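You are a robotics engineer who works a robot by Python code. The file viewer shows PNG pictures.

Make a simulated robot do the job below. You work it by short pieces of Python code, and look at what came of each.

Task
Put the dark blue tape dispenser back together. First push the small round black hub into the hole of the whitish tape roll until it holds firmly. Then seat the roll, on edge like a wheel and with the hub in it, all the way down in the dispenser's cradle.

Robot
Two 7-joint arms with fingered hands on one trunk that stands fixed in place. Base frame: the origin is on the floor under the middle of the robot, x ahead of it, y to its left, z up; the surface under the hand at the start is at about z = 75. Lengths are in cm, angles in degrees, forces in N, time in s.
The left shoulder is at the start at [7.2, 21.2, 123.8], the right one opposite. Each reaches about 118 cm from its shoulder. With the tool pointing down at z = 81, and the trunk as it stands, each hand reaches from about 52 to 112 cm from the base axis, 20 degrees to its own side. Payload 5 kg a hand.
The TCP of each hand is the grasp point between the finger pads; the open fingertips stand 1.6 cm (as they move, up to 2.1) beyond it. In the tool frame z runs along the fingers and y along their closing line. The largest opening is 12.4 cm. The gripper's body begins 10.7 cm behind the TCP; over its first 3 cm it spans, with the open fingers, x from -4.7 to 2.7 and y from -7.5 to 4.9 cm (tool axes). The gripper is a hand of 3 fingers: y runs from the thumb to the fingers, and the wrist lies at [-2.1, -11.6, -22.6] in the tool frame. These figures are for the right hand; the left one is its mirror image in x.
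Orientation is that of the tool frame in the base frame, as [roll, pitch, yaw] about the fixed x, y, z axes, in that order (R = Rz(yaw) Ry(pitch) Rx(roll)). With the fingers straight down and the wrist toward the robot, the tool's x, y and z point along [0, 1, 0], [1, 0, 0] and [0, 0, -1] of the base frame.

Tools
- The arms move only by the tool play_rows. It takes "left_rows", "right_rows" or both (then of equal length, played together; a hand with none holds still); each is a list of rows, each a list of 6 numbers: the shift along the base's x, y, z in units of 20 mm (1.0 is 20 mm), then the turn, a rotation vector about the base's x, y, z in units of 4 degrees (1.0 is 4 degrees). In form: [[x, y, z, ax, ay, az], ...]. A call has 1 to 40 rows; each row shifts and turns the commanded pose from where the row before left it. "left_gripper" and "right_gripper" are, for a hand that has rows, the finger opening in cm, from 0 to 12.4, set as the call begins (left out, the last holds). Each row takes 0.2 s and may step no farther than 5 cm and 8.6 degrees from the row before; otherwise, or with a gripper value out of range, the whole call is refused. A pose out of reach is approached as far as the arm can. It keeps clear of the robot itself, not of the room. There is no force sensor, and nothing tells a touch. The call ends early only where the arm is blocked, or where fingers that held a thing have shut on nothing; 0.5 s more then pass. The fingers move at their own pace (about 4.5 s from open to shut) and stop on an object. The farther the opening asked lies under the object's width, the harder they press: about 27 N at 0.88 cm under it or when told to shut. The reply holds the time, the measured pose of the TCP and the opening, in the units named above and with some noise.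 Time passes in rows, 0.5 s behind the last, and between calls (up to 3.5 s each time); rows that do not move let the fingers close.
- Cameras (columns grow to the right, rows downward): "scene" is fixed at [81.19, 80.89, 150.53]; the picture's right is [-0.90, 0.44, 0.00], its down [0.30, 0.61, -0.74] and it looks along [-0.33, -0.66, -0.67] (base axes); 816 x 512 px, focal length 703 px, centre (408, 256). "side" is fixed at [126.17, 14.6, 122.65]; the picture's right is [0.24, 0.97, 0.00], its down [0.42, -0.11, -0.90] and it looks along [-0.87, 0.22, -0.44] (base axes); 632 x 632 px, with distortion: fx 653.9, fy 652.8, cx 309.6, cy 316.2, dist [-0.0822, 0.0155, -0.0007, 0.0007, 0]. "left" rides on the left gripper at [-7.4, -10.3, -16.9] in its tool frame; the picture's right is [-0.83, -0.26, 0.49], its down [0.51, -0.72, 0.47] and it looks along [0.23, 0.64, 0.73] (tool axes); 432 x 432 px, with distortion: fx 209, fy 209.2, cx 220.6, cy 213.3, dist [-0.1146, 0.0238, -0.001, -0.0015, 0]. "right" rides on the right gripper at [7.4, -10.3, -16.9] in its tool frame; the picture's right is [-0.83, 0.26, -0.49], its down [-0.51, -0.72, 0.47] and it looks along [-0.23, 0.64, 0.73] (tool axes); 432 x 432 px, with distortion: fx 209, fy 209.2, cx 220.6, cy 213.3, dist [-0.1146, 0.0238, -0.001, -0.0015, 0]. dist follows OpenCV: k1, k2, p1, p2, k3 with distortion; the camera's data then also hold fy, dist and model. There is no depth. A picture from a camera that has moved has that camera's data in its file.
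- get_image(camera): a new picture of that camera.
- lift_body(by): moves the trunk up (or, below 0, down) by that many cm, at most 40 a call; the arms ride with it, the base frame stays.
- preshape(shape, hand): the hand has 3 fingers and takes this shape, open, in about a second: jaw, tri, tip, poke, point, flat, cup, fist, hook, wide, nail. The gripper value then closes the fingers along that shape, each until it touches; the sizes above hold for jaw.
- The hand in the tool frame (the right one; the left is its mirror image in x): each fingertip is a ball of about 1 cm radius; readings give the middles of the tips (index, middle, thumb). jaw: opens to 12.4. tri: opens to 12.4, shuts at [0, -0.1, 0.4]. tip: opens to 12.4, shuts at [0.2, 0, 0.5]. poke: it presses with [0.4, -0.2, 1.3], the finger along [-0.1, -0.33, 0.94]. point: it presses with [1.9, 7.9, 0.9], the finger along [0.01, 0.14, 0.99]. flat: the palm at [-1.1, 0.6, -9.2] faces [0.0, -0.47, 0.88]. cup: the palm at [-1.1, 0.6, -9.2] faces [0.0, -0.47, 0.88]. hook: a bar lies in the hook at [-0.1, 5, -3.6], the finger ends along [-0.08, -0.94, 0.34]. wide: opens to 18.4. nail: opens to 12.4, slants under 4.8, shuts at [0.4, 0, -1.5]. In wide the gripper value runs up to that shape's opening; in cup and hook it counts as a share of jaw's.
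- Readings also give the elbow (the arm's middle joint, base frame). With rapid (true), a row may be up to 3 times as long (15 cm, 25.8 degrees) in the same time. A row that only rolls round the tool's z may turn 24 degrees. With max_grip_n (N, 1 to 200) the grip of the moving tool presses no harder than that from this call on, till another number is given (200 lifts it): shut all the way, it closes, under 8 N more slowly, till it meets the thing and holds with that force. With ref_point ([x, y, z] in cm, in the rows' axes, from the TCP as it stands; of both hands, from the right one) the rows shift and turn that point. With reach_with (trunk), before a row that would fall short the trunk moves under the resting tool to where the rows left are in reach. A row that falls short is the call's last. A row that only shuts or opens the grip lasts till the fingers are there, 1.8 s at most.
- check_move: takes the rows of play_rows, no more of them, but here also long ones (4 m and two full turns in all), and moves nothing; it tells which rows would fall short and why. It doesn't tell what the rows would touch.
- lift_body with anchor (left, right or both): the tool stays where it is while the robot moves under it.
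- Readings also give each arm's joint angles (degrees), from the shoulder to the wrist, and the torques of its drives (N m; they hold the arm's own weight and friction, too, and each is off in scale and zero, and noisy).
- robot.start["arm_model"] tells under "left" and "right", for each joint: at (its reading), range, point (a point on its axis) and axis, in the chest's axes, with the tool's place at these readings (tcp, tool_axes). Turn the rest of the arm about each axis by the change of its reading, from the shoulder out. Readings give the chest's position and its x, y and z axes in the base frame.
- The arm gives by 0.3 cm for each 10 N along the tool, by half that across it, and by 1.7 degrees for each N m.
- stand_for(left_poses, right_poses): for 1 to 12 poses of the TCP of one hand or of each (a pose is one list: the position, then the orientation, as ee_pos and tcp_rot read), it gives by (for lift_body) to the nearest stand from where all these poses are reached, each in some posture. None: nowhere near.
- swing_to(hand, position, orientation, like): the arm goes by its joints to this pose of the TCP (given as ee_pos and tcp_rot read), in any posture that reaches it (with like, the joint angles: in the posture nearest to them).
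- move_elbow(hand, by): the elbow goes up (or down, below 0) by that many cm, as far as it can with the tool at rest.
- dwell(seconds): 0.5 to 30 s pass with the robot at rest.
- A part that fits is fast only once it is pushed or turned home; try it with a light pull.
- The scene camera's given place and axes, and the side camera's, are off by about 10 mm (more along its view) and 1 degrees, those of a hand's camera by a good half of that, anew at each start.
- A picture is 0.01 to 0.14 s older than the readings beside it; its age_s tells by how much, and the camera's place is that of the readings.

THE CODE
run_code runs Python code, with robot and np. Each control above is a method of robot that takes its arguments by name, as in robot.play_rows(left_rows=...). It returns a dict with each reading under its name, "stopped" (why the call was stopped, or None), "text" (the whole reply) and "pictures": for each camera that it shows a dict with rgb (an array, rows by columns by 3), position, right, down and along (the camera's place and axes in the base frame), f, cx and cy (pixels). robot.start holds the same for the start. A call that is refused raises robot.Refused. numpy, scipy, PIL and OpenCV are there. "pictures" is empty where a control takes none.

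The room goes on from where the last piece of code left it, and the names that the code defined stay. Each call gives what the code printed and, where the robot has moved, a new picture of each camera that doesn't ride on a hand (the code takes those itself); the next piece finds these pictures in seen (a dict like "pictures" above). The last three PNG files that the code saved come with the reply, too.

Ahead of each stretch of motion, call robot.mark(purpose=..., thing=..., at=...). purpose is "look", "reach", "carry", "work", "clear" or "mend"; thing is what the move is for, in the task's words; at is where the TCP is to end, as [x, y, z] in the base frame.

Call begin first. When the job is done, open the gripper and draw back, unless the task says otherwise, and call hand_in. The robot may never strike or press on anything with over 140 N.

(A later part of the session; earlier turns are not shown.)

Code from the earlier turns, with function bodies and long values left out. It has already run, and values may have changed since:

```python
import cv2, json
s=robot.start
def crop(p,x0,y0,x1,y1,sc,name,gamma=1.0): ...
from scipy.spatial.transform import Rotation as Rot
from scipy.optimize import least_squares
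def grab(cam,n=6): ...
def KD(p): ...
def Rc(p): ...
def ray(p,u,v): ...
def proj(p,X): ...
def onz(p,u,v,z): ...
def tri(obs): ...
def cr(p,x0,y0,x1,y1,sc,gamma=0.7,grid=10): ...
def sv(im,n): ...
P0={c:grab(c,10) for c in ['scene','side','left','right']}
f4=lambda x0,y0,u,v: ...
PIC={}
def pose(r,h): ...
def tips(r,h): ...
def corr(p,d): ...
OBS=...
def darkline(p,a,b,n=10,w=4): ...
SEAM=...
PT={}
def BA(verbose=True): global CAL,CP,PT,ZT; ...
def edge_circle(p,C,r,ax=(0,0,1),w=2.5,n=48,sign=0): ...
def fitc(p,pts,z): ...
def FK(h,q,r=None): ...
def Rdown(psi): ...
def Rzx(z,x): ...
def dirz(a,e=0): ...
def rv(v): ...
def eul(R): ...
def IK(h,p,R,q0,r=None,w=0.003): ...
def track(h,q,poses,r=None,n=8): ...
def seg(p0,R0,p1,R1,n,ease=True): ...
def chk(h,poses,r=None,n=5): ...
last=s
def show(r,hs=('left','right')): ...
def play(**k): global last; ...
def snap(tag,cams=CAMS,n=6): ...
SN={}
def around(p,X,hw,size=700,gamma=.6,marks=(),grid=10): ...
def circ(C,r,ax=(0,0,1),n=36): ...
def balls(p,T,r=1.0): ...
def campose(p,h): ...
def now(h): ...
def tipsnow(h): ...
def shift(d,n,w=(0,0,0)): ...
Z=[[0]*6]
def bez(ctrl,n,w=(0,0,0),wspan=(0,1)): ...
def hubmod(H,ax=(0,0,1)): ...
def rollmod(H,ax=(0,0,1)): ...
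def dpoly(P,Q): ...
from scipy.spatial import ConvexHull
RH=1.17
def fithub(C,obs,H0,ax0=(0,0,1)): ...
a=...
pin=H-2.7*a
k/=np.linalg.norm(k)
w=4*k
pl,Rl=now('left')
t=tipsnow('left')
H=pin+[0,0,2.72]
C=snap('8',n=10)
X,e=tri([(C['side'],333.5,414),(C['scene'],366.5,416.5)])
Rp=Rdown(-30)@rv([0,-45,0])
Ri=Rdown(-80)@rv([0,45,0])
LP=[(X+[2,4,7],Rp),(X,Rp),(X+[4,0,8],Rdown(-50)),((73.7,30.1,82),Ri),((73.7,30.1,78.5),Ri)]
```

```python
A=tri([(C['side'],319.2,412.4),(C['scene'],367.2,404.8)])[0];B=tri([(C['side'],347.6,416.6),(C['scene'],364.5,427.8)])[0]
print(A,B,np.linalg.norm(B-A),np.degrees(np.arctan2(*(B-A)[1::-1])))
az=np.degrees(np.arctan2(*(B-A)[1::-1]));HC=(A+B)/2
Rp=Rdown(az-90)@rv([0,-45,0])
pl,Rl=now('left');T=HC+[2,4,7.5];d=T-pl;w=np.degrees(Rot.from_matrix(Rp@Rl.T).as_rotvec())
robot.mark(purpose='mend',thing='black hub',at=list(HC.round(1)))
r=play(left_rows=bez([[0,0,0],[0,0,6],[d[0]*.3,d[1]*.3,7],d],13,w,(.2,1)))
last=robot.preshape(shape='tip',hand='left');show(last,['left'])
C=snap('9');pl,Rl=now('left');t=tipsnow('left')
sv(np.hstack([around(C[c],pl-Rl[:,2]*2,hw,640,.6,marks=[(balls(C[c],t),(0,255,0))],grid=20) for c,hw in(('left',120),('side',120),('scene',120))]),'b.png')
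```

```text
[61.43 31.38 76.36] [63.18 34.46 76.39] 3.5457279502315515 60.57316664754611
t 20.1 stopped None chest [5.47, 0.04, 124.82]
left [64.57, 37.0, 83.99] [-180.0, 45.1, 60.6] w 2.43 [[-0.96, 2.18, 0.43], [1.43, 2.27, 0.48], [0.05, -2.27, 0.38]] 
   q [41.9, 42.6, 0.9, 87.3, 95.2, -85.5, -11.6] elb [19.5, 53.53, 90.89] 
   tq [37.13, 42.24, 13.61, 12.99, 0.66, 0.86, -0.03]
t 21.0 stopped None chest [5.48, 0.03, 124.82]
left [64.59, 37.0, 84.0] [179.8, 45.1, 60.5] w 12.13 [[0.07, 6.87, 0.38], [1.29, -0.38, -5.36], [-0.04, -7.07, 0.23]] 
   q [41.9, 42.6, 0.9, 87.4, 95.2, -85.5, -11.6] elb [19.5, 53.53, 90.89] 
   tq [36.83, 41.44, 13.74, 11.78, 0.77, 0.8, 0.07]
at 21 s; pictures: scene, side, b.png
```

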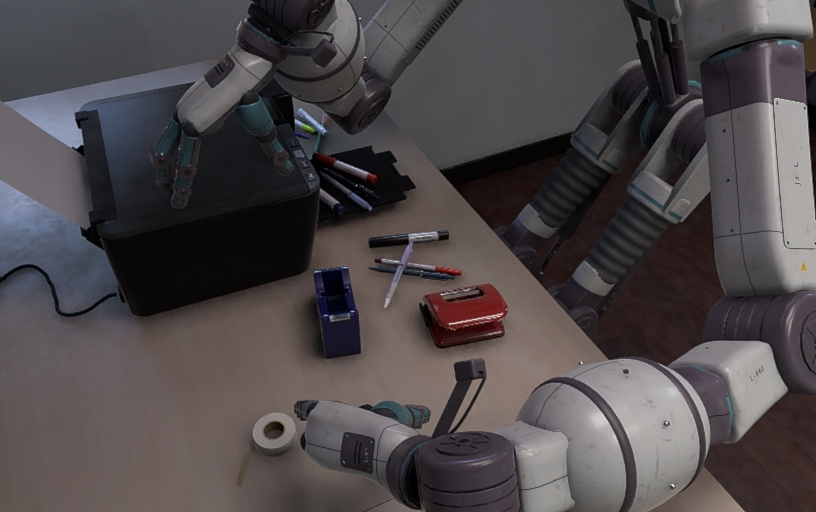

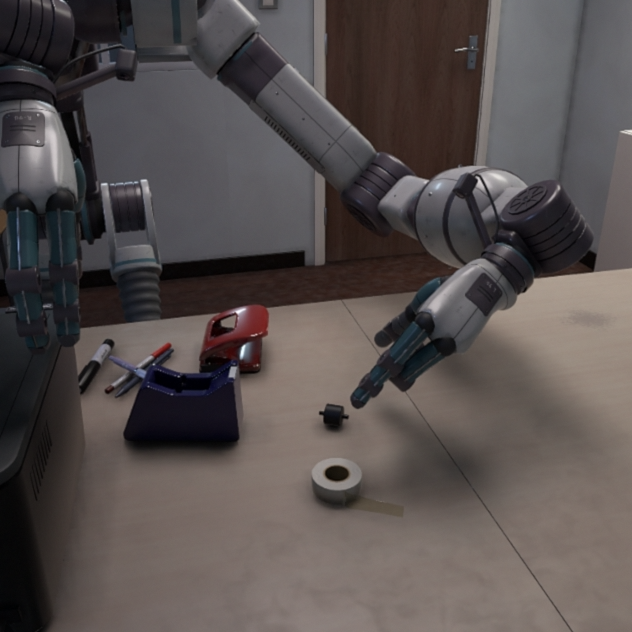

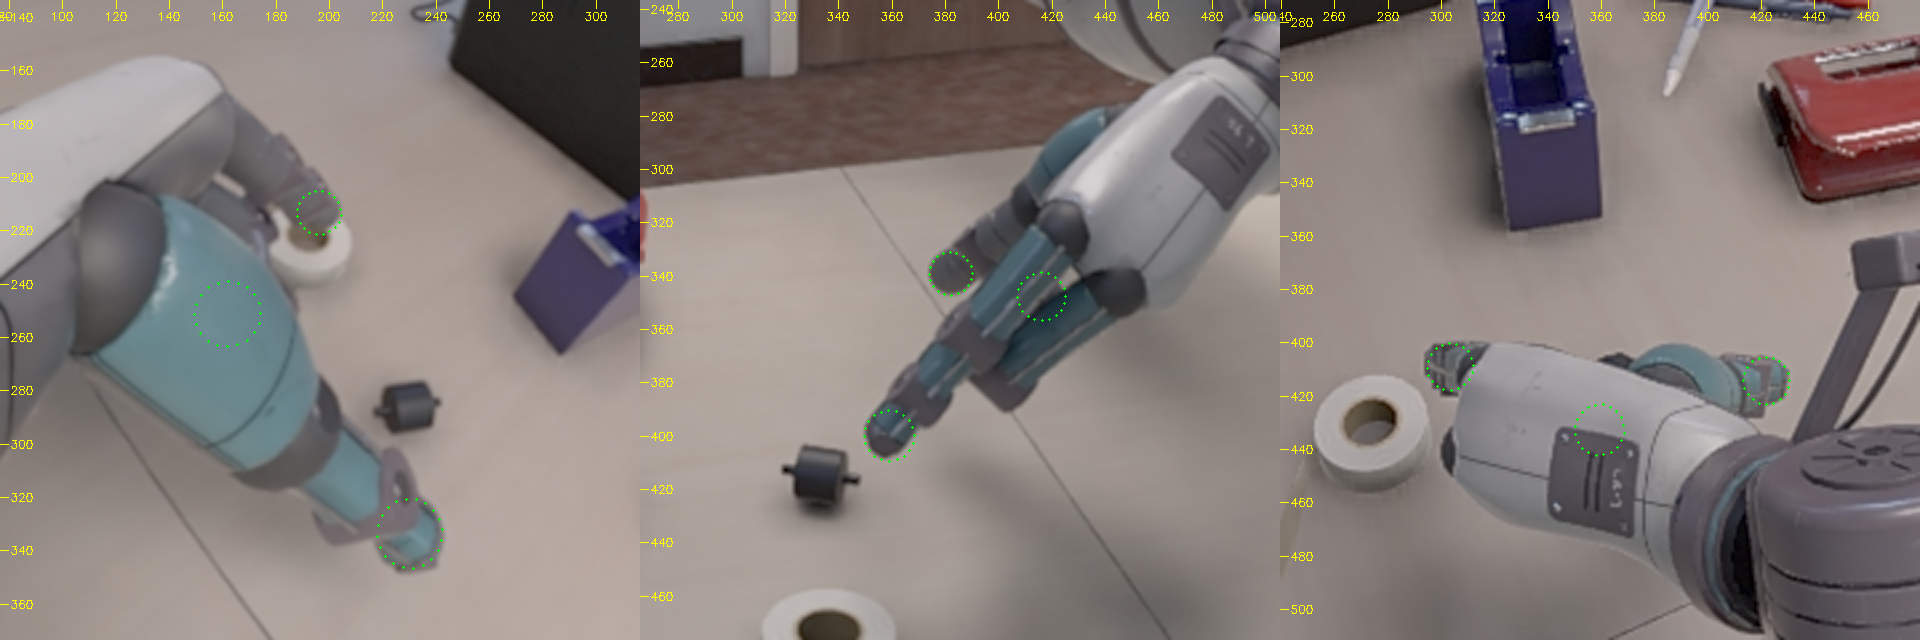

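```python
o,dd=ray(C['side'],403,391);o2=Rl.T@(o-pl);d2=Rl.T@dd
for y in (4,5,6,7):
    q=o2+d2*(y-o2[1])/d2[1];print(q,(Rl@q)[2])
p9=C['left']
sv(np.hstack([around(p9,HC,22,640,.6,marks=[(np.array([A,B]),(255,0,0))]),around(p9,PT['roll'],22,640,.6,marks=[(rollmod(PT['roll']),(255,0,0))]),around(C['side'],HC,22,640,.6,marks=[(np.array([A,B]),(255,0,0))])]),'a.png')
sv(around(p9,HC,216,1296,.7,marks=[(np.array(list(PT.values())),(255,0,0))],grid=20),'c.png')
```

```text
[ 3.04  4.   -2.69] -0.2522819574881215
[ 2.67  5.   -3.21] 0.38174408190726566
[ 2.3   6.   -3.74] 1.015770121302648
[ 1.93  7.   -4.26] 1.6497961606980351
at 21 s; pictures: a.png, c.png
```

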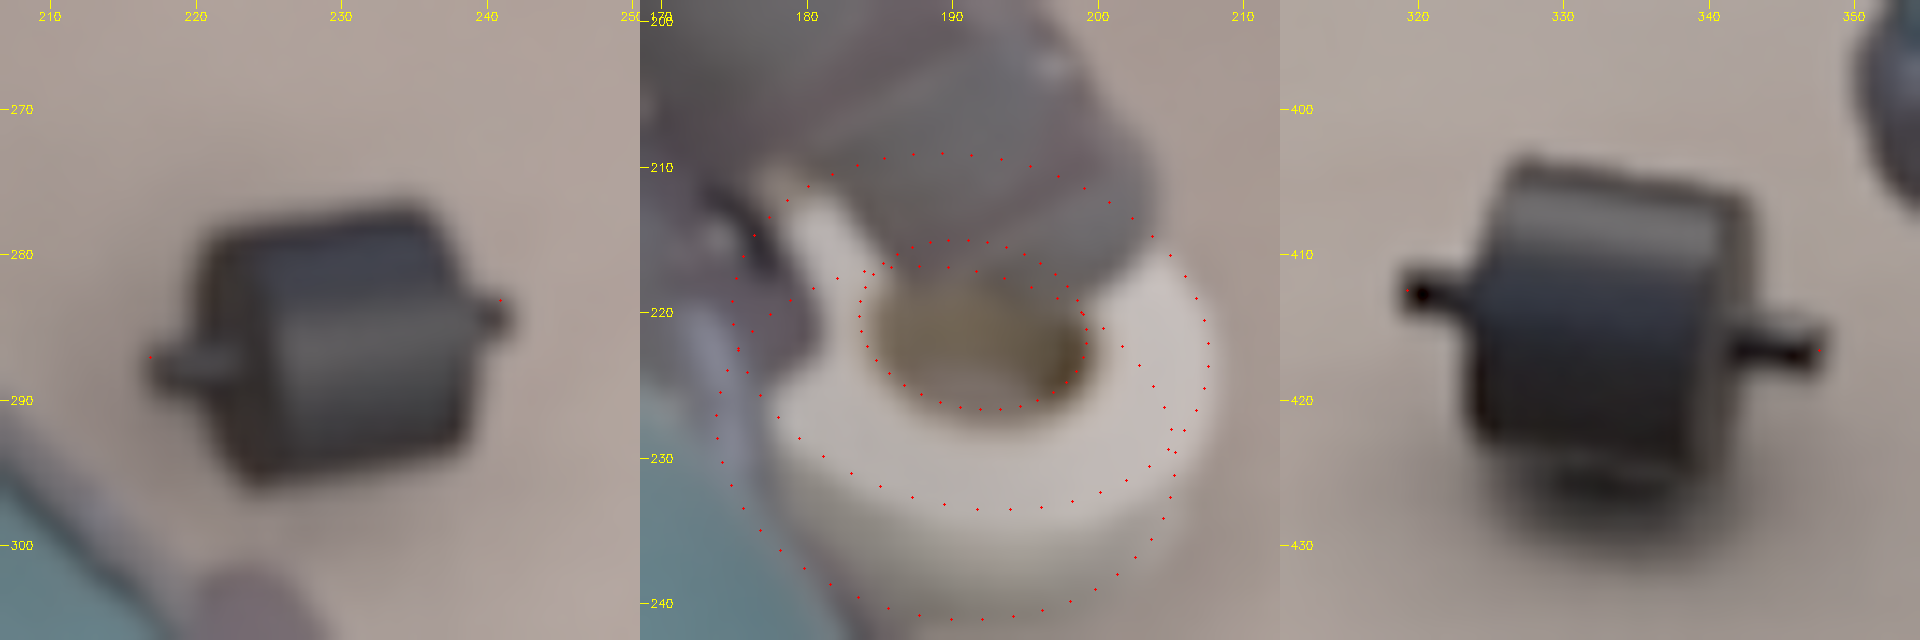

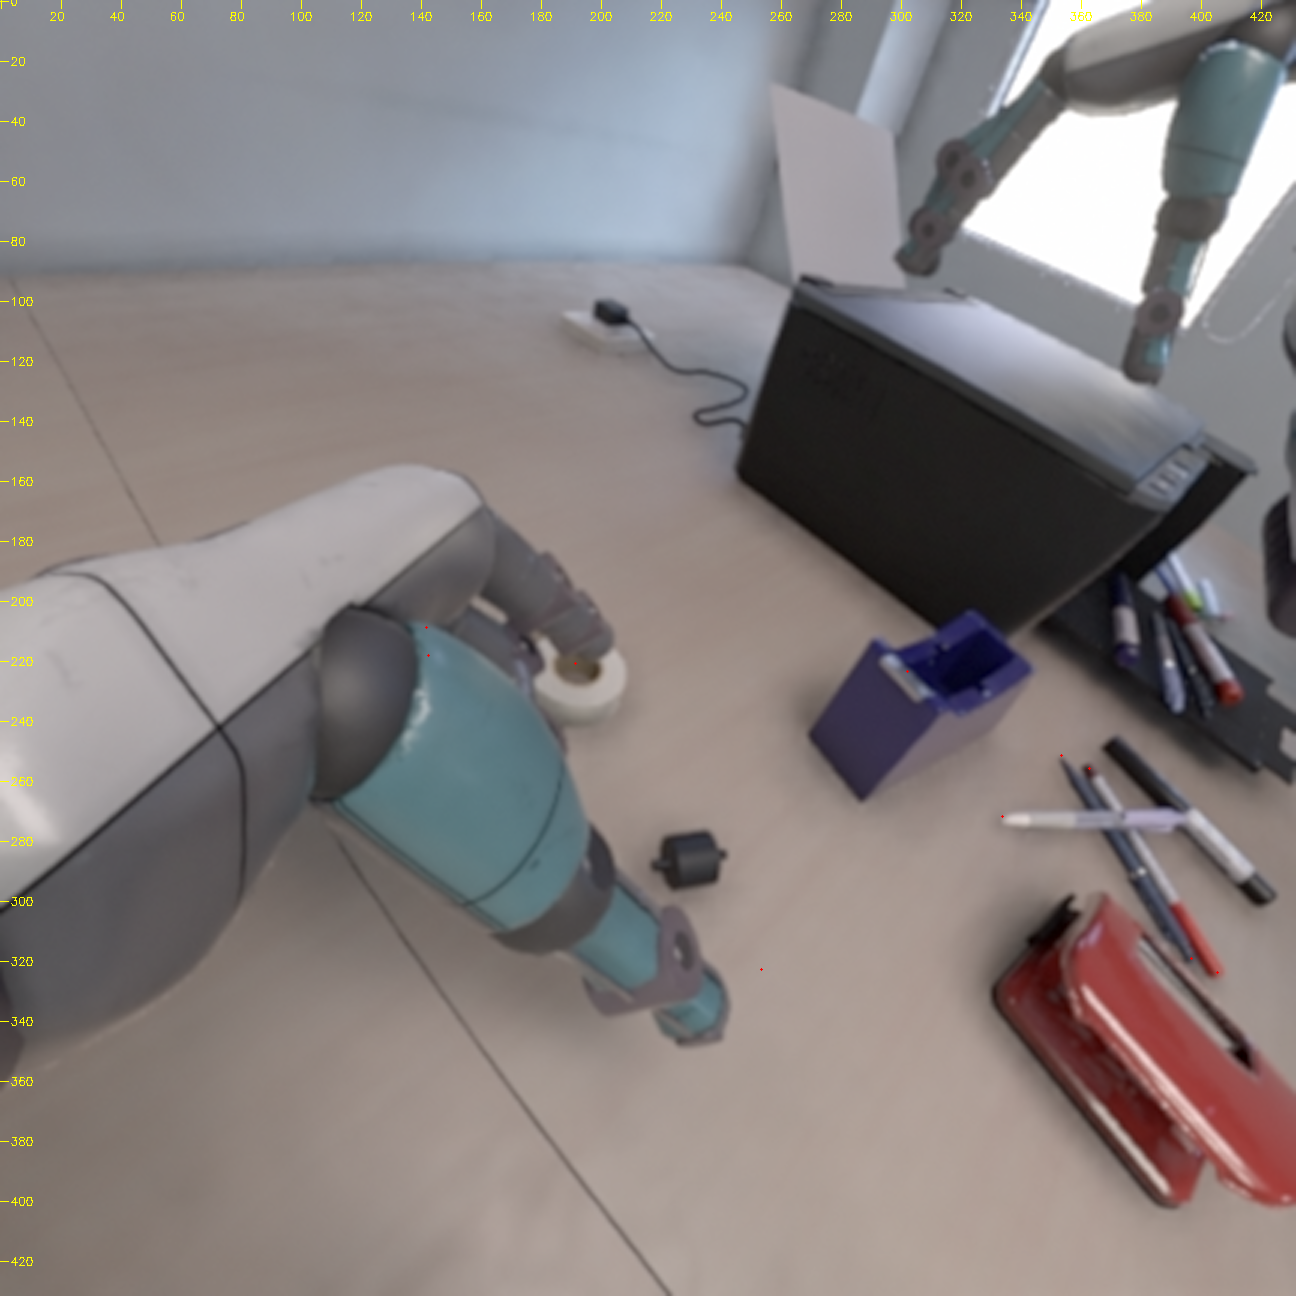

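```python
PIC['left9']=SN['9'][0]['left']
OBS['roll']['left9']=(192.1,222.0)
OBS['A']={'side0':(319.2,412.4),'scene0':(367.2,404.8),'left9':(241.3,284.4)};OBS['B']={'side0':(347.6,416.6),'scene0':(364.5,427.8),'left9':(217.3,288.0)}
SEAM['left9']=np.vstack([darkline(p9,(115,281),(222,429),5,4),darkline(p9,(22,125),(52,180),3,4)])
# fingertip anchors with the corrected mount
def tipsat(tag,h):
    p,R=campose(SN[tag][0][h],h);return p+np.array(SN[tag][1][h+'_fingertips'])@R.T
SN['0']=(P0,s);tl=tipsat('0','left');tr=tipsat('0','right');t1=tipsat('1','left');t5=tipsat('5','left')
KN=[('left0',tl[0],(202.3,208)),('left0',tl[1],(187.3,217.8)),('left0',tl[2],(230.5,335)),
('right0',tr[0],(229.3,202.3)),('right0',tr[1],(246,213)),('right0',tr[2],(195.5,333)),
('side0',tl[2],(513.5,166.7)),('side0',tl[0],(571,197.5)),('side0',tl[1],(589.8,198.5)),('side0',tr[0],(67.5,335)),('side0',tr[1],(37,342)),
('scene0',tr[2],(285.5,166.3)),('scene0',tr[0],(179.3,199.8)),('scene0',tl[2],(633.5,433.5)),
('left1',t1[0],(210,235.3)),('left1',t1[1],(193.5,245.5)),('left1',t1[2],(219.3,285.7)),('left1',tr[2],(86,75.3)),('side0',t1[2],(360,350.2)),('side0',t1[1],(319.2,361.7)),
('side0',t5[2],(333,365)),('side0',t5[1],(305,386.5)),('scene0',t5[1],(351.5,374.5)),('scene0',t5[0],(364.2,362.3)),('scene0',t5[2],(394,389)),('left5',t5[1],(193.3,245.8))]
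BA()
A,B=PT['A'],PT['B'];HC=(A+B)/2;u=(B-A)/np.linalg.norm(B-A);u[2]=0
G=HC+0.27*u;T=G-Rp@[0,0,0.45]-Rp[:,2]*1.5;print(HC,u,T)
pl,Rl=now('left');d=T-pl
r=play(left_rows=bez([[0,0,0],d*.4+[0,0,1],d],14),left_gripper=3.6)
C=snap('10');pl,Rl=now('left');print(pl,eul(Rl));t=tipsnow('left');print((t-HC)@np.c_[u,Rp[:,1],[0,0,1]])
sv(np.hstack([around(C[c],HC,hw,640,.55,marks=[(hubmod(HC+.95*u,u),(255,0,0)),(balls(C[c],t),(0,255,0))]) for c,hw in(('left',40),('side',40),('scene',40))]),'b.png')
```

```text
roll [73.61 30.1  76.97] [0.11 0.27 0.22 0.06 0.58 0.53]
hub [56.91 35.02 77.83] [0.12 0.04 0.07 0.08]
tailT [79.97 35.14 76.87] [0.13 0.19 0.34 0.28 0.11]
tailB [79.68 35.25 75.06] [0.06 0.32 0.27]
pen1 [50.23  6.73 75.54] [0.19 0.09 0.18 0.12]
pen2 [51.63 15.66 75.42] [0.24 0.12 0.3 ]
pen3 [37.64 14.46 75.74] [0.13 0.03 0.16]
pen4 [48.22  5.92 75.63] [0.02 0.09 0.16]
pen5 [39.1  14.79 75.61] [0.32 0.28 0.05]
blade [60.66 21.24 83.23] [0.39 0.33 0.02]
hub2 [59.97 30.84 77.04] [0.15 0.35 0.25]
A [61.34 31.4  76.31] [0.12 0.23 0.31]
B [63.1  34.48 76.35] [0.01 0.13 0.12]
known [0.52 1.41 1.29 0.36 0.63 1.31 1.39 0.59 1.25 1.32 1.98 1.89 1.06 1.09 1.39 0.6  1.85 0.58 0.47 0.74 0.54 0.6  1.33 1.39 0.65 1.76]
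seam scene0 [-0.18 -0.04  0.01  0.06  0.11]
seam side0 [ 0.03  0.14 -0.07 -0.01  0.02  0.02 -0.08 -0.03]
seam left0 [-0.05 -0.09 -0.05 -0.   -0.  ]
seam right0 [-0.07 -0.13 -0.07  0.16  0.23]
seam left1 [-0.1  -0.12 -0.09 -0.05  0.01  0.14]
seam left9 [-0.1   0.22  0.03 -0.07 -0.01  0.18  0.11  0.09]
{'scene': array([ 0.45, -0.38, -2.58, -0.1 , -0.44,  0.22]), 'side': array([-0.1 ,  0.58,  0.68,  0.05,  0.29, -0.31]), 'left': array([ 0.5 , -0.3 , -0.29, -0.36, -0.56, -0.19]), 'right': array([ 0.34,  0.1 ,  0.46,  0.24, -0.11,  0.55])} table 75.06817746081029 sd roll,hub [0.05 0.05 0.06 0.05 0.05 0.07] 0.06511541284804126
[62.22 32.94 76.33] [0.5  0.87 0.  ] [63.03 34.37 77.71]
t 24.2 stopped None chest [5.47, 0.03, 124.82]
left [63.19, 34.2, 77.82] [179.8, 45.1, 60.5] w 3.34 [[-0.23, 2.78, 0.48], [1.35, -0.37, -5.71], [0.02, -2.89, 0.4]] 
   q [38.1, 39.7, -0.3, 87.4, 92.8, -81.9, -14.8] elb [17.92, 51.93, 88.79] 
   tq [35.57, 38.44, 13.28, 12.96, 0.66, 0.46, 0.04]
[63.14 34.33 77.79] [179.77  45.04  60.48]
[[ 1.18  2.9   1.29]
 [ 6.66 -0.27  4.54]
 [ 1.38 -2.77  1.16]]
at 24 s; pictures: scene, side, b.png
```

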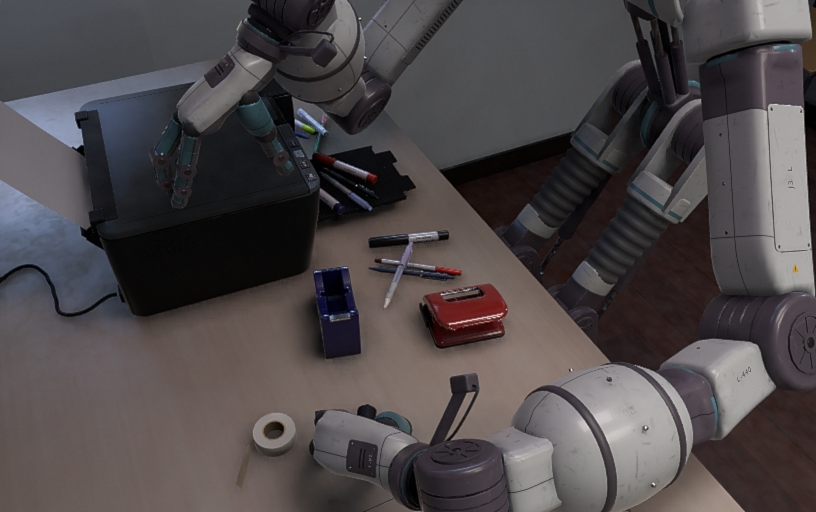

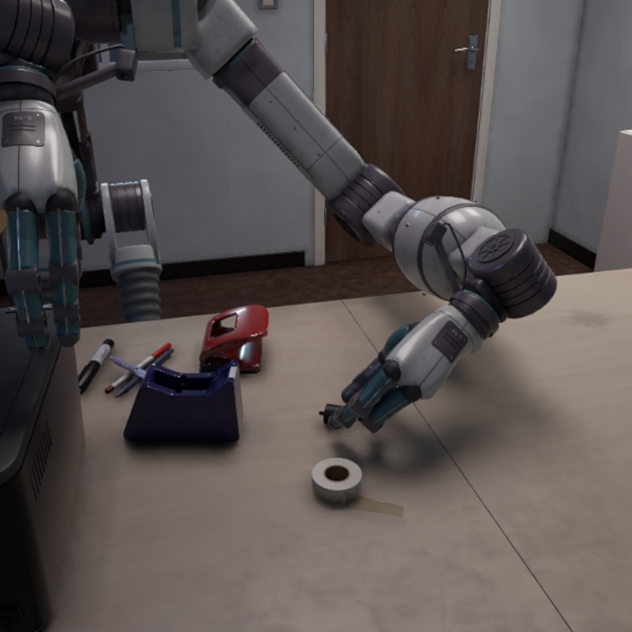

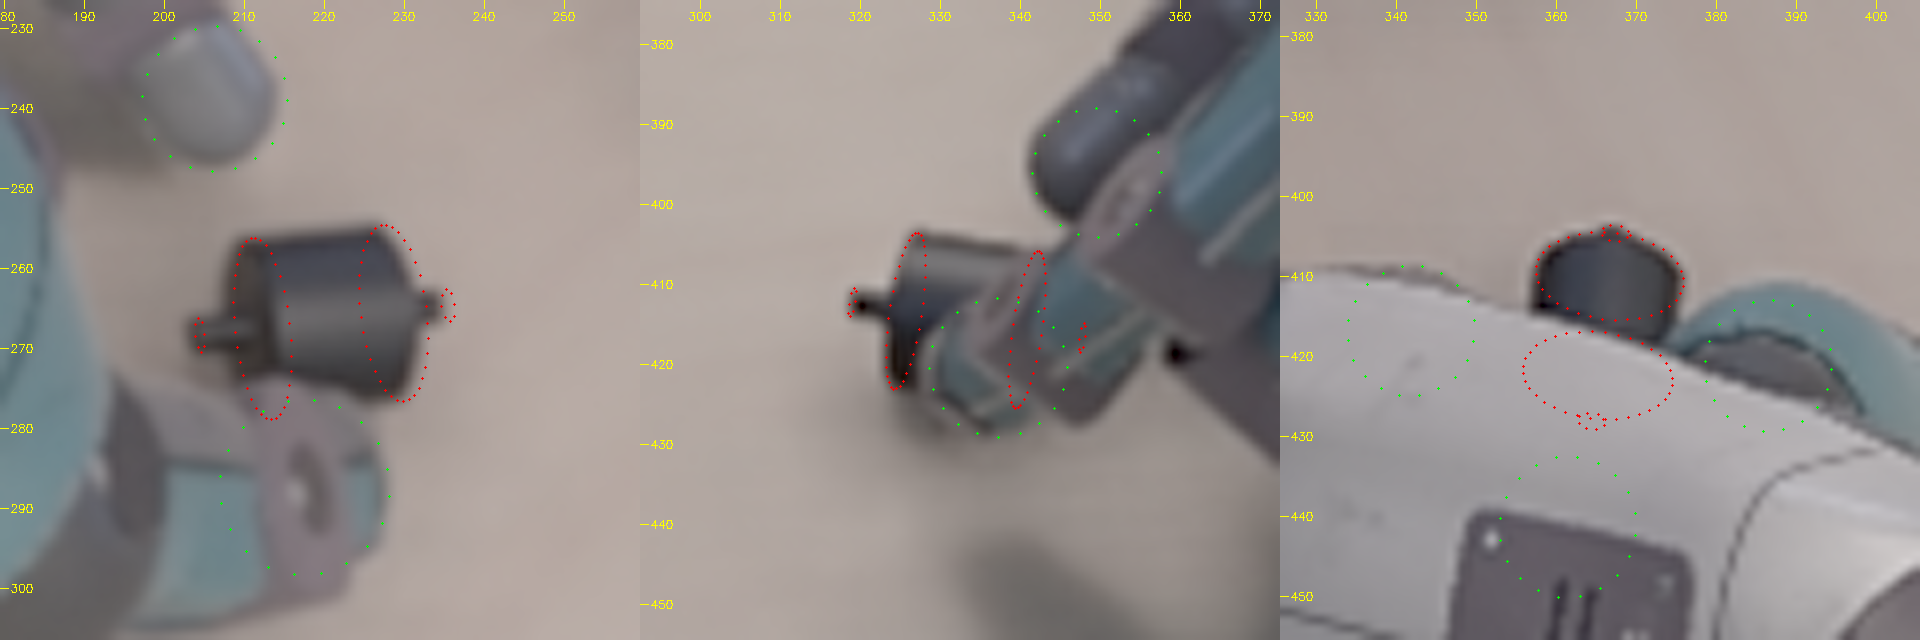

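```python
d=-1.0*u+[0,0,-1.25]-0.12*Rp[:,1]
r=play(left_rows=shift(d,4),left_gripper=3.0)
C=snap('11');pl,Rl=now('left');print(pl,eul(Rl));t=tipsnow('left');rel=(t-HC)@np.c_[u,Rp[:,1],[0,0,1]];print(rel)
sv(np.hstack([around(C[c],HC,hw,640,.55,marks=[(hubmod(HC+.95*u,u),(255,0,0)),(balls(C[c],t),(0,255,0))]) for c,hw in(('left',35),('side',35),('scene',35))]),'a.png')
m=(rel[0]+rel[2])/2
if abs(m[0]-.25)<.15 and abs(m[2]+.03)<.14:
    r=play(left_rows=Z*5,left_gripper=1.8,max_grip_n=12)
    C=snap('12');pl,Rl=now('left');print(pl,eul(Rl));t=tipsnow('left');print((t-HC)@np.c_[u,Rp[:,1],[0,0,1]])
    sv(np.hstack([around(C[c],HC,hw,640,.55,marks=[(hubmod(HC+.95*u,u),(255,0,0)),(balls(C[c],t),(0,255,0))]) for c,hw in(('left',35),('side',35),('scene',35))]),'b.png')
```

```text
t 25.3 stopped None chest [5.46, 0.03, 124.82]
left [62.62, 33.56, 76.65] [179.8, 45.1, 60.5] w 2.93 [[-0.12, 2.51, 0.58], [1.35, -0.37, -5.71], [0.02, -2.6, 0.36]] 
   q [36.8, 39.1, -0.4, 88.0, 92.3, -81.0, -15.3] elb [16.74, 51.17, 87.85] 
   tq [30.9, 37.41, 12.27, 12.25, 0.41, 0.69, -0.06]
[62.41 33.66 76.51] [179.79  45.06  60.49]
[[ 0.24  2.33 -0.14]
 [ 5.71 -0.57  3.26]
 [ 0.46 -2.78 -0.09]]
t 26.9 stopped None chest [5.47, 0.02, 124.82]
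left [62.59, 33.55, 76.6] [179.8, 45.1, 60.5] w 2.17 [[-0.22, 2.05, 0.5], [1.28, -0.4, -6.85], [-0.12, -2.2, 0.31]] 
   q [36.8, 39.1, -0.4, 88.0, 92.3, -81.0, -15.3] elb [16.74, 51.17, 87.85] 
   tq [32.14, 37.17, 13.34, 12.25, 0.48, 0.48, -0.07]
[62.39 33.65 76.46] [179.85  45.07  60.54]
[[ 0.21  1.85 -0.07]
 [ 6.45 -0.62  4.06]
 [ 0.38 -2.4  -0.01]]
at 27 s; pictures: scene, side, a.png, b.png
```

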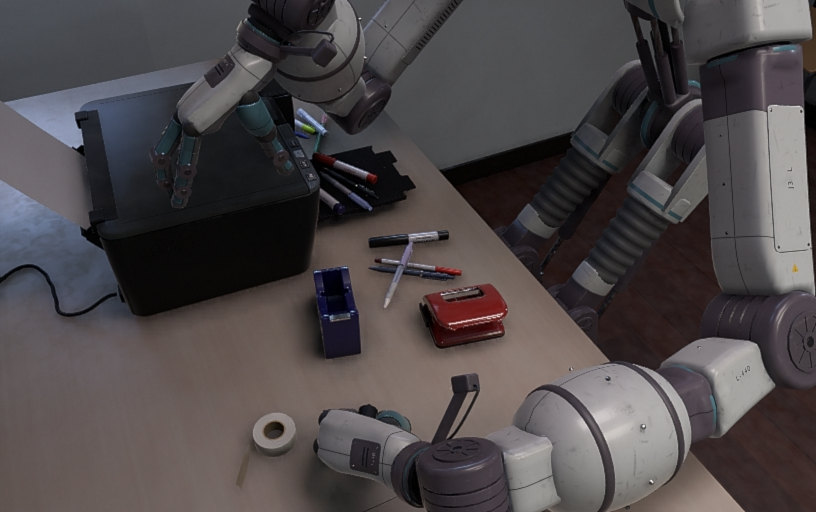

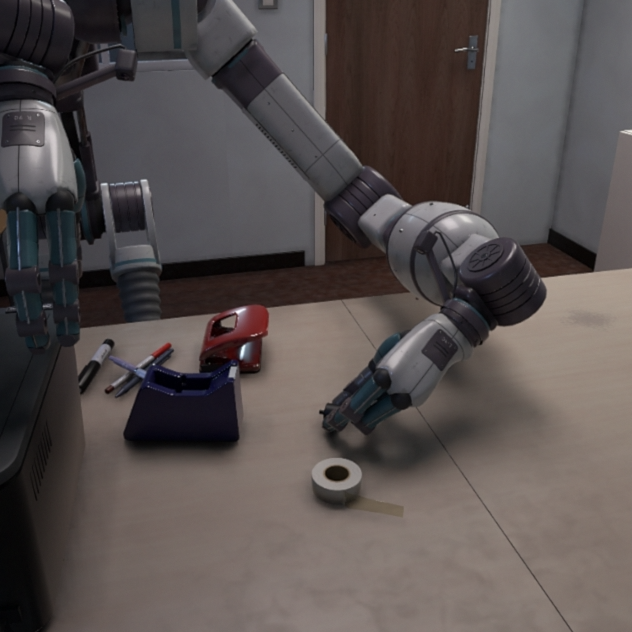

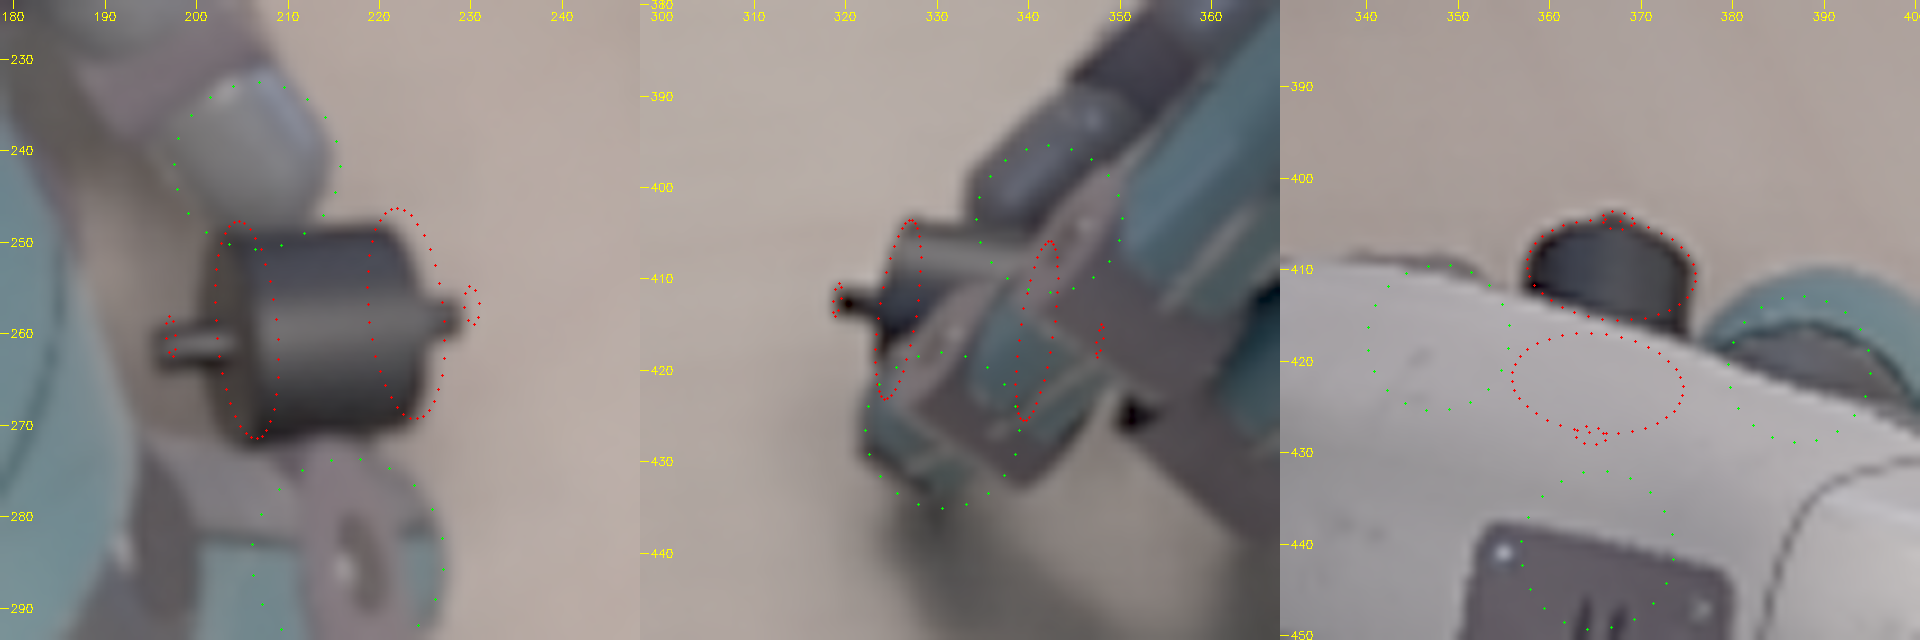

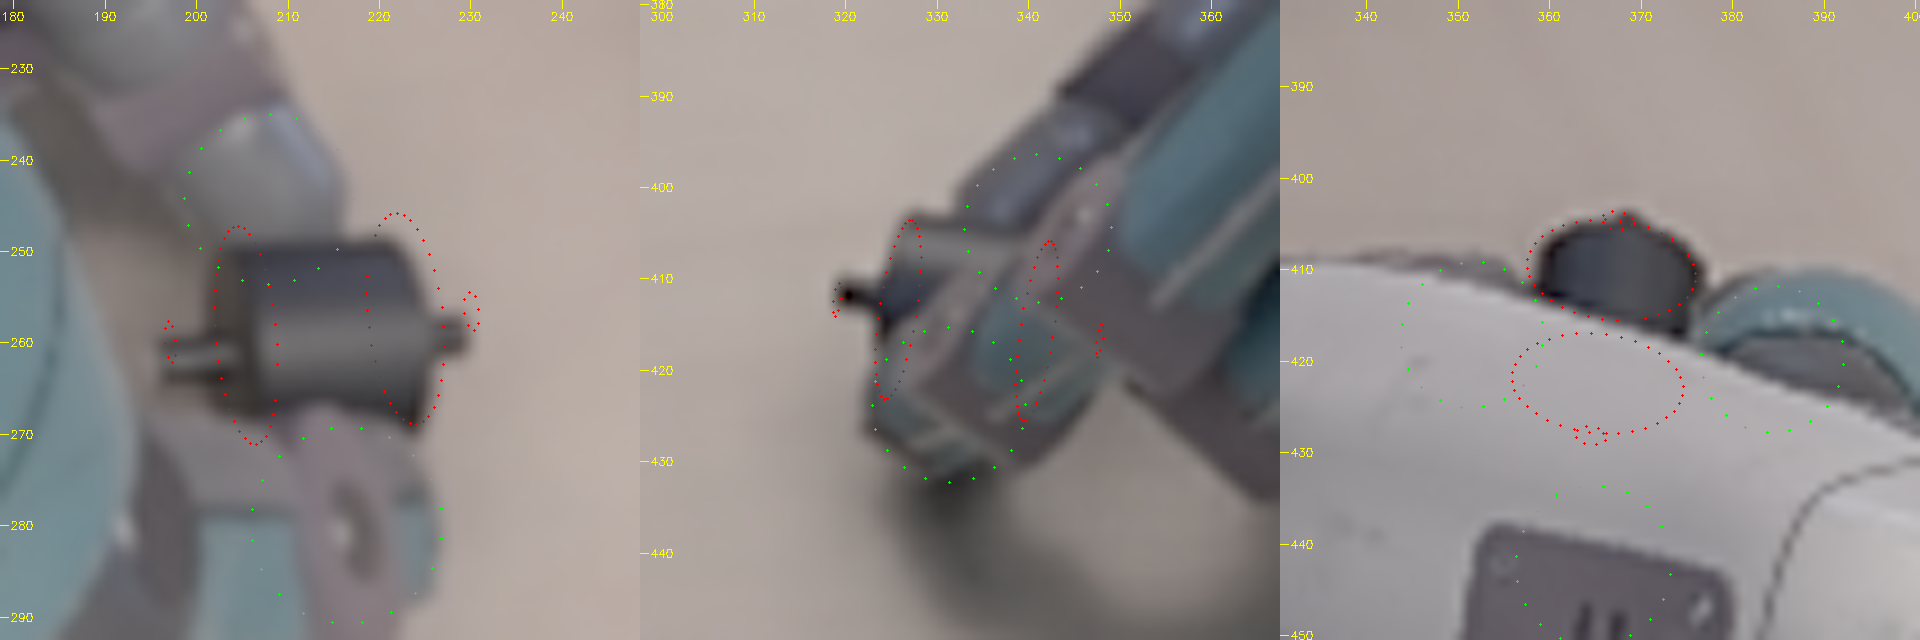

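```python
pl,Rl=now('left');hc_t=Rl.T@(HC+0.1*u-0.18*Rp[:,1]-pl);ax_t=Rl.T@u;print(hc_t,ax_t)
Ri=Rdown(-75)@rv([0,45,0]);ROLL=PT['roll'].copy()
T=ROLL+[0,0,2.9]-Ri@hc_t;d=T-pl;w=np.degrees(Rot.from_matrix(Ri@Rl.T).as_rotvec());print(T,np.linalg.norm(w))
rows=bez([[0,0,0],[0,0,7],d+[0,0,4],d],22,w,(.1,.95))
print(robot.check_move(left_rows=rows)['text'])
robot.mark(purpose='carry',thing='black hub',at=list((T-[0,0,2.1]).round(1)))
r=play(left_rows=rows)
C=snap('13',n=10);pl,Rl=now('left');print(pl,eul(Rl));t=tipsnow('left');a=Rl@ax_t;H=pl+Rl@hc_t+.95*a
sv(np.hstack([around(C[c],ROLL+[0,0,2],hw,640,.55,marks=[(hubmod(H,a),(255,0,0)),(rollmod(ROLL),(0,255,0))]) for c,hw in(('left',40),('side',45),('right',30))]),'b.png')
```

```text
[-0.34  0.02  0.52] [ 0.71  0.01 -0.71]
[73.49 30.09 80.48] 98.67497170156958
every row is in reach
left fingertips at the last pose, as now bent (base frame): [[74.3, 28.0, 80.1], [69.8, 29.2, 86.3], [73.2, 32.0, 80.3]]
t 31.8 stopped None chest [5.49, 0.02, 124.83]
left [73.64, 29.85, 80.56] [180.0, -45.2, 15.0] w 2.11 [[-0.22, 2.05, 0.5], [1.28, -0.4, -6.85], [-0.21, -2.19, 0.31]] 
   q [35.9, 42.3, -12.9, 111.1, 53.1, -49.8, -68.5] elb [16.14, 52.7, 89.02] 
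   tq [33.28, 30.97, 14.96, 12.94, -0.29, 1.91, 0.11]
[73.47 29.93 80.63] [179.67 -45.18  15.27]
at 32 s; pictures: scene, side, b.png
```

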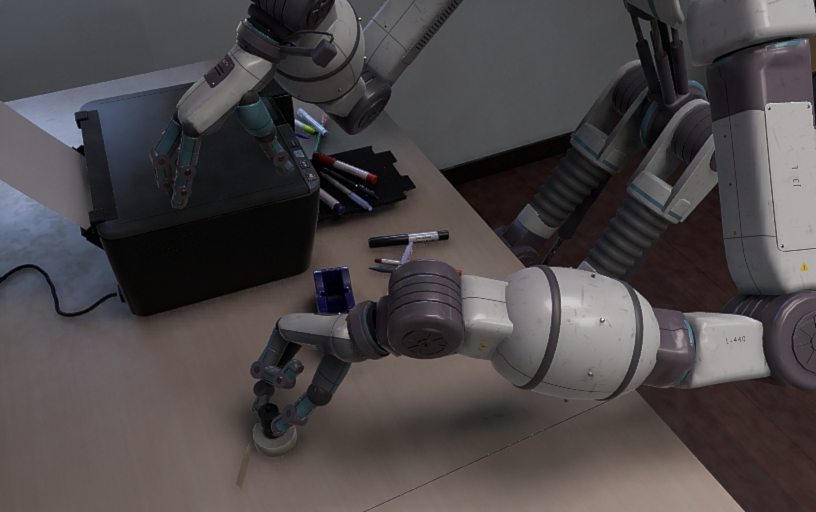

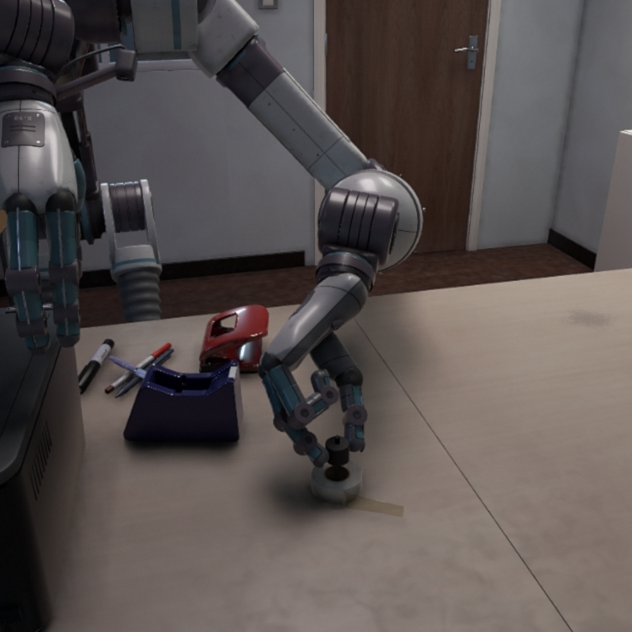

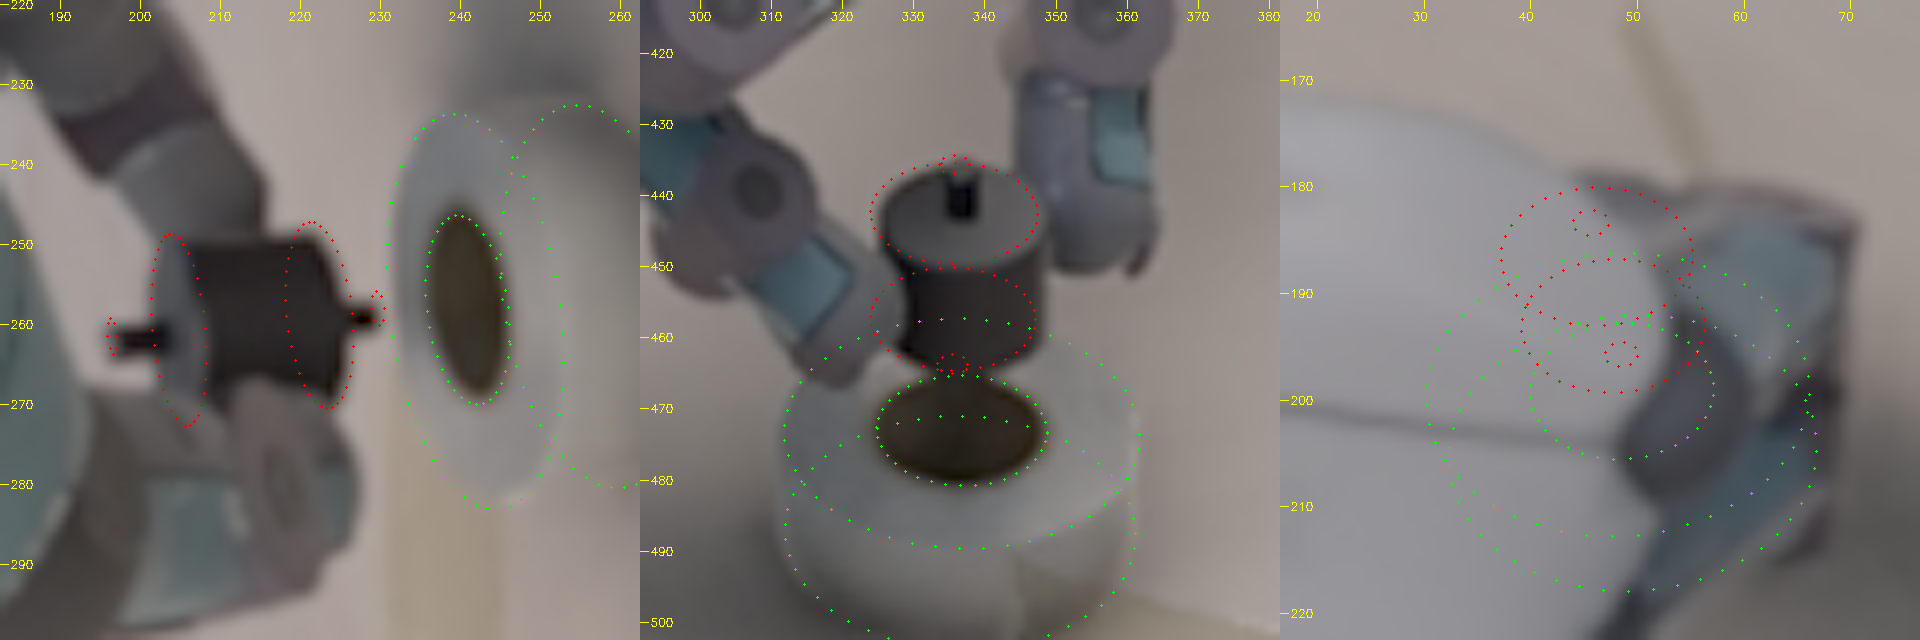

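```python
sv(np.hstack([around(C[c],H-[0,0,dz],hw,640,.5,grid=5) for c,hw,dz in(('left',28,2),('side',26,1.7),('scene',22,1.7))]),'a.png')
for c in('left','side','scene'):
    pts,st=edge_circle(C[c],ROLL,1.26,sign=1,w=1.8);print(c,fitc(C[c],pts[st>np.median(st)*.6],ROLL[2]),ROLL)
```

```text
left [73.54 30.02  1.27] [73.61 30.1  76.97]
side [73.6  30.05  1.28] [73.61 30.1  76.97]
scene [73.56 30.08  1.3 ] [73.61 30.1  76.97]
at 32 s; pictures: a.png
```

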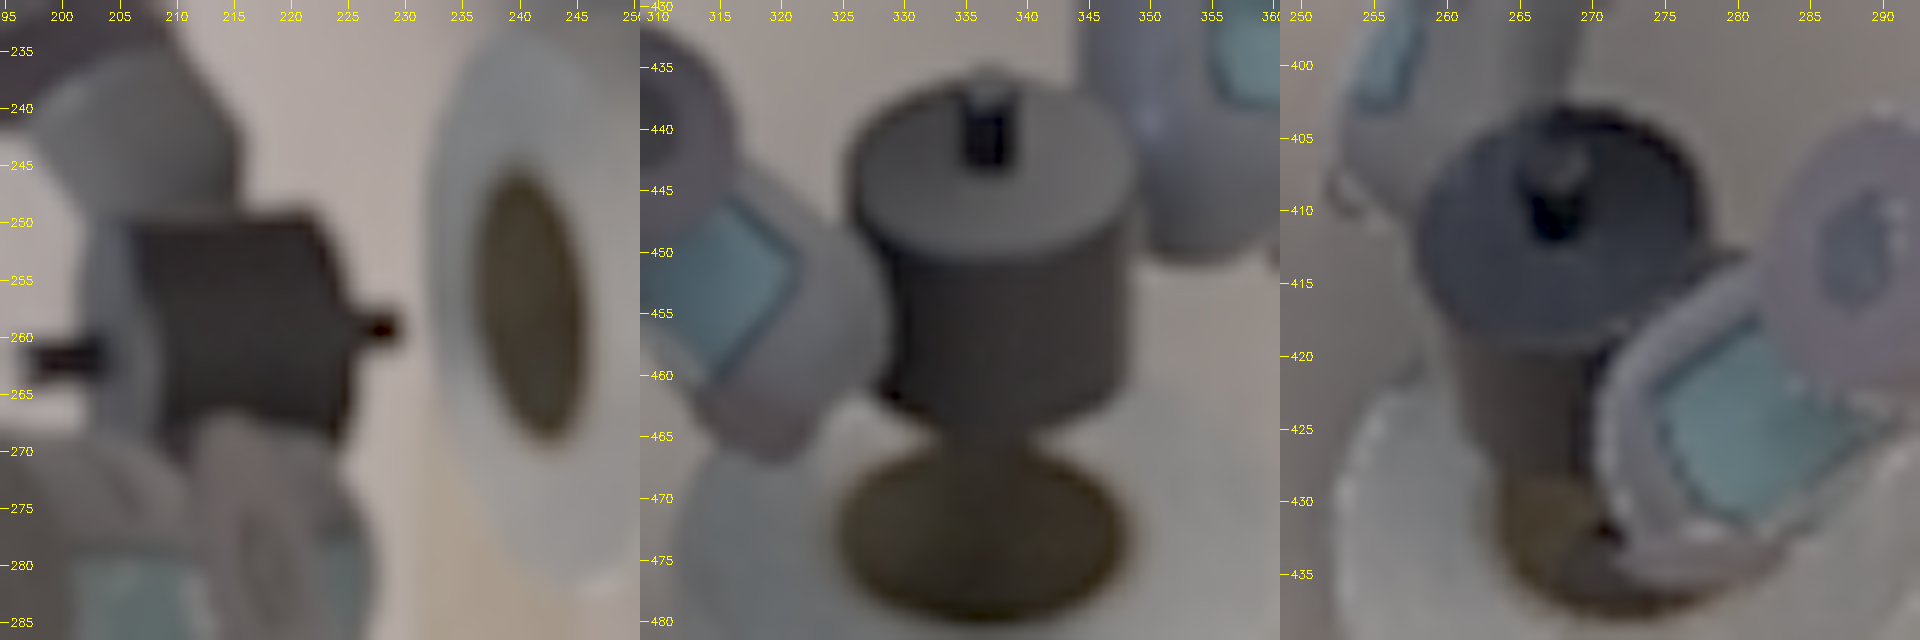

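```python
Ca={c:dict(C[c]) for c in C}
for c,xy in {'left':(73.55,30.02),'side':(73.6,30.05),'scene':(73.61,30.10)}.items(): Ca[c]['position']=C[c]['position']+np.r_[ROLL[:2]-xy,0]
RH=1.18
H,a=fithub(Ca,{'side':{'c':(336.8,443.0),'pin':(336.8,436.7),'top':[(337,450.6),(325,443),(348.7,443),(330,437.1),(344,437.3)],'sil':[(348.4,456),(342,464.6),(331,464.3)]},
'scene':{'c':(268,411),'pin':(267.2,406.7),'top':[(257.6,412),(278.2,410),(269,402.5),(267,419.5)],'sil':[(260.3,422.5)]},
'left':{'c':(204.9,261.5),'pin':(196.6,262.1),'top':[(201.2,257),(209,263)],'sil':[(213,249),(221,248.4),(224.7,255),(225.5,264)]}},H)
print('bottom centre',H-1.9*a,ROLL,'balls',t[[0,2]])
sv(np.hstack([around(Ca[c],H-[0,0,dz],hw,640,.5,grid=5,marks=[(hubmod(H,a),(255,0,0)),(circ(ROLL,1.26),(0,255,0))]) for c,hw,dz in(('left',28,2),('side',26,1.7),('scene',22,1.7))]),'a.png')
```

```text
hub top [73.81 30.05 80.99] axis [-0.007, -0.004, 1.0] tilt 0.5 rms 1.05 [ 0.09 -0.29  0.21 -0.19  0.14  0.03]
bottom centre [73.82 30.05 79.09] [73.61 30.1  76.97] balls [[74.19 28.   80.13]
 [72.97 32.06 80.25]]
at 32 s; pictures: a.png
```

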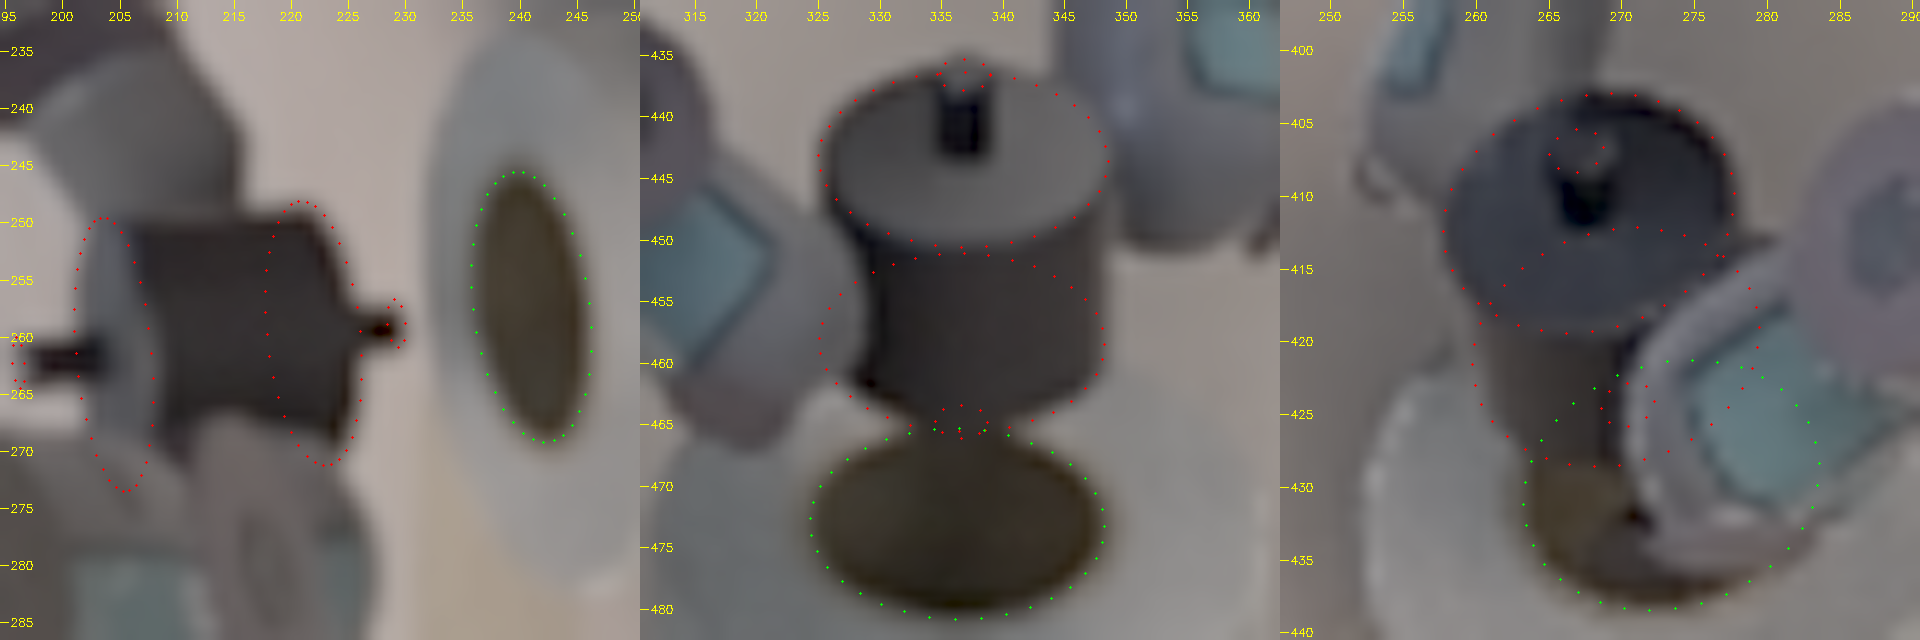

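```python
pl0,_=now('left');H0=H.copy()
r=play(left_rows=shift([-0.21,0.05,-1.8],4))
C=snap('14',n=10);pl,Rl=now('left');print(pl,eul(Rl),pl-pl0);t=tipsnow('left');H=H0+pl-pl0;print(H)
sv(np.hstack([around(C[c],H-[0,0,dz],hw,640,.5,grid=5,marks=[(hubmod(H,a),(255,0,0)),(rollmod(ROLL),(0,255,0))]) for c,hw,dz in(('left',32,1.5),('side',30,1.3),('scene',25,1.3))]),'a.png')
sv(np.hstack([around(C[c],H-[0,0,dz],hw,640,.5,grid=5) for c,hw,dz in(('left',32,1.5),('side',30,1.3),('scene',25,1.3))]),'b.png')
```

```text
t 33.1 stopped None chest [5.48, 0.03, 124.83]
left [73.49, 29.97, 78.79] [180.0, -45.1, 15.0] w 2.11 [[-0.22, 2.05, 0.5], [1.28, -0.4, -6.85], [-0.21, -2.19, 0.31]] 
   q [34.9, 42.1, -13.4, 110.0, 53.0, -47.9, -69.6] elb [15.45, 52.58, 88.46] 
   tq [31.67, 31.45, 14.3, 13.12, -0.38, 2.08, 0.24]
[73.24 29.98 78.83] [179.88 -45.12  15.15] [-0.23  0.05 -1.8 ]
[73.58 30.09 79.19]
at 33 s; pictures: scene, side, a.png, b.png
```

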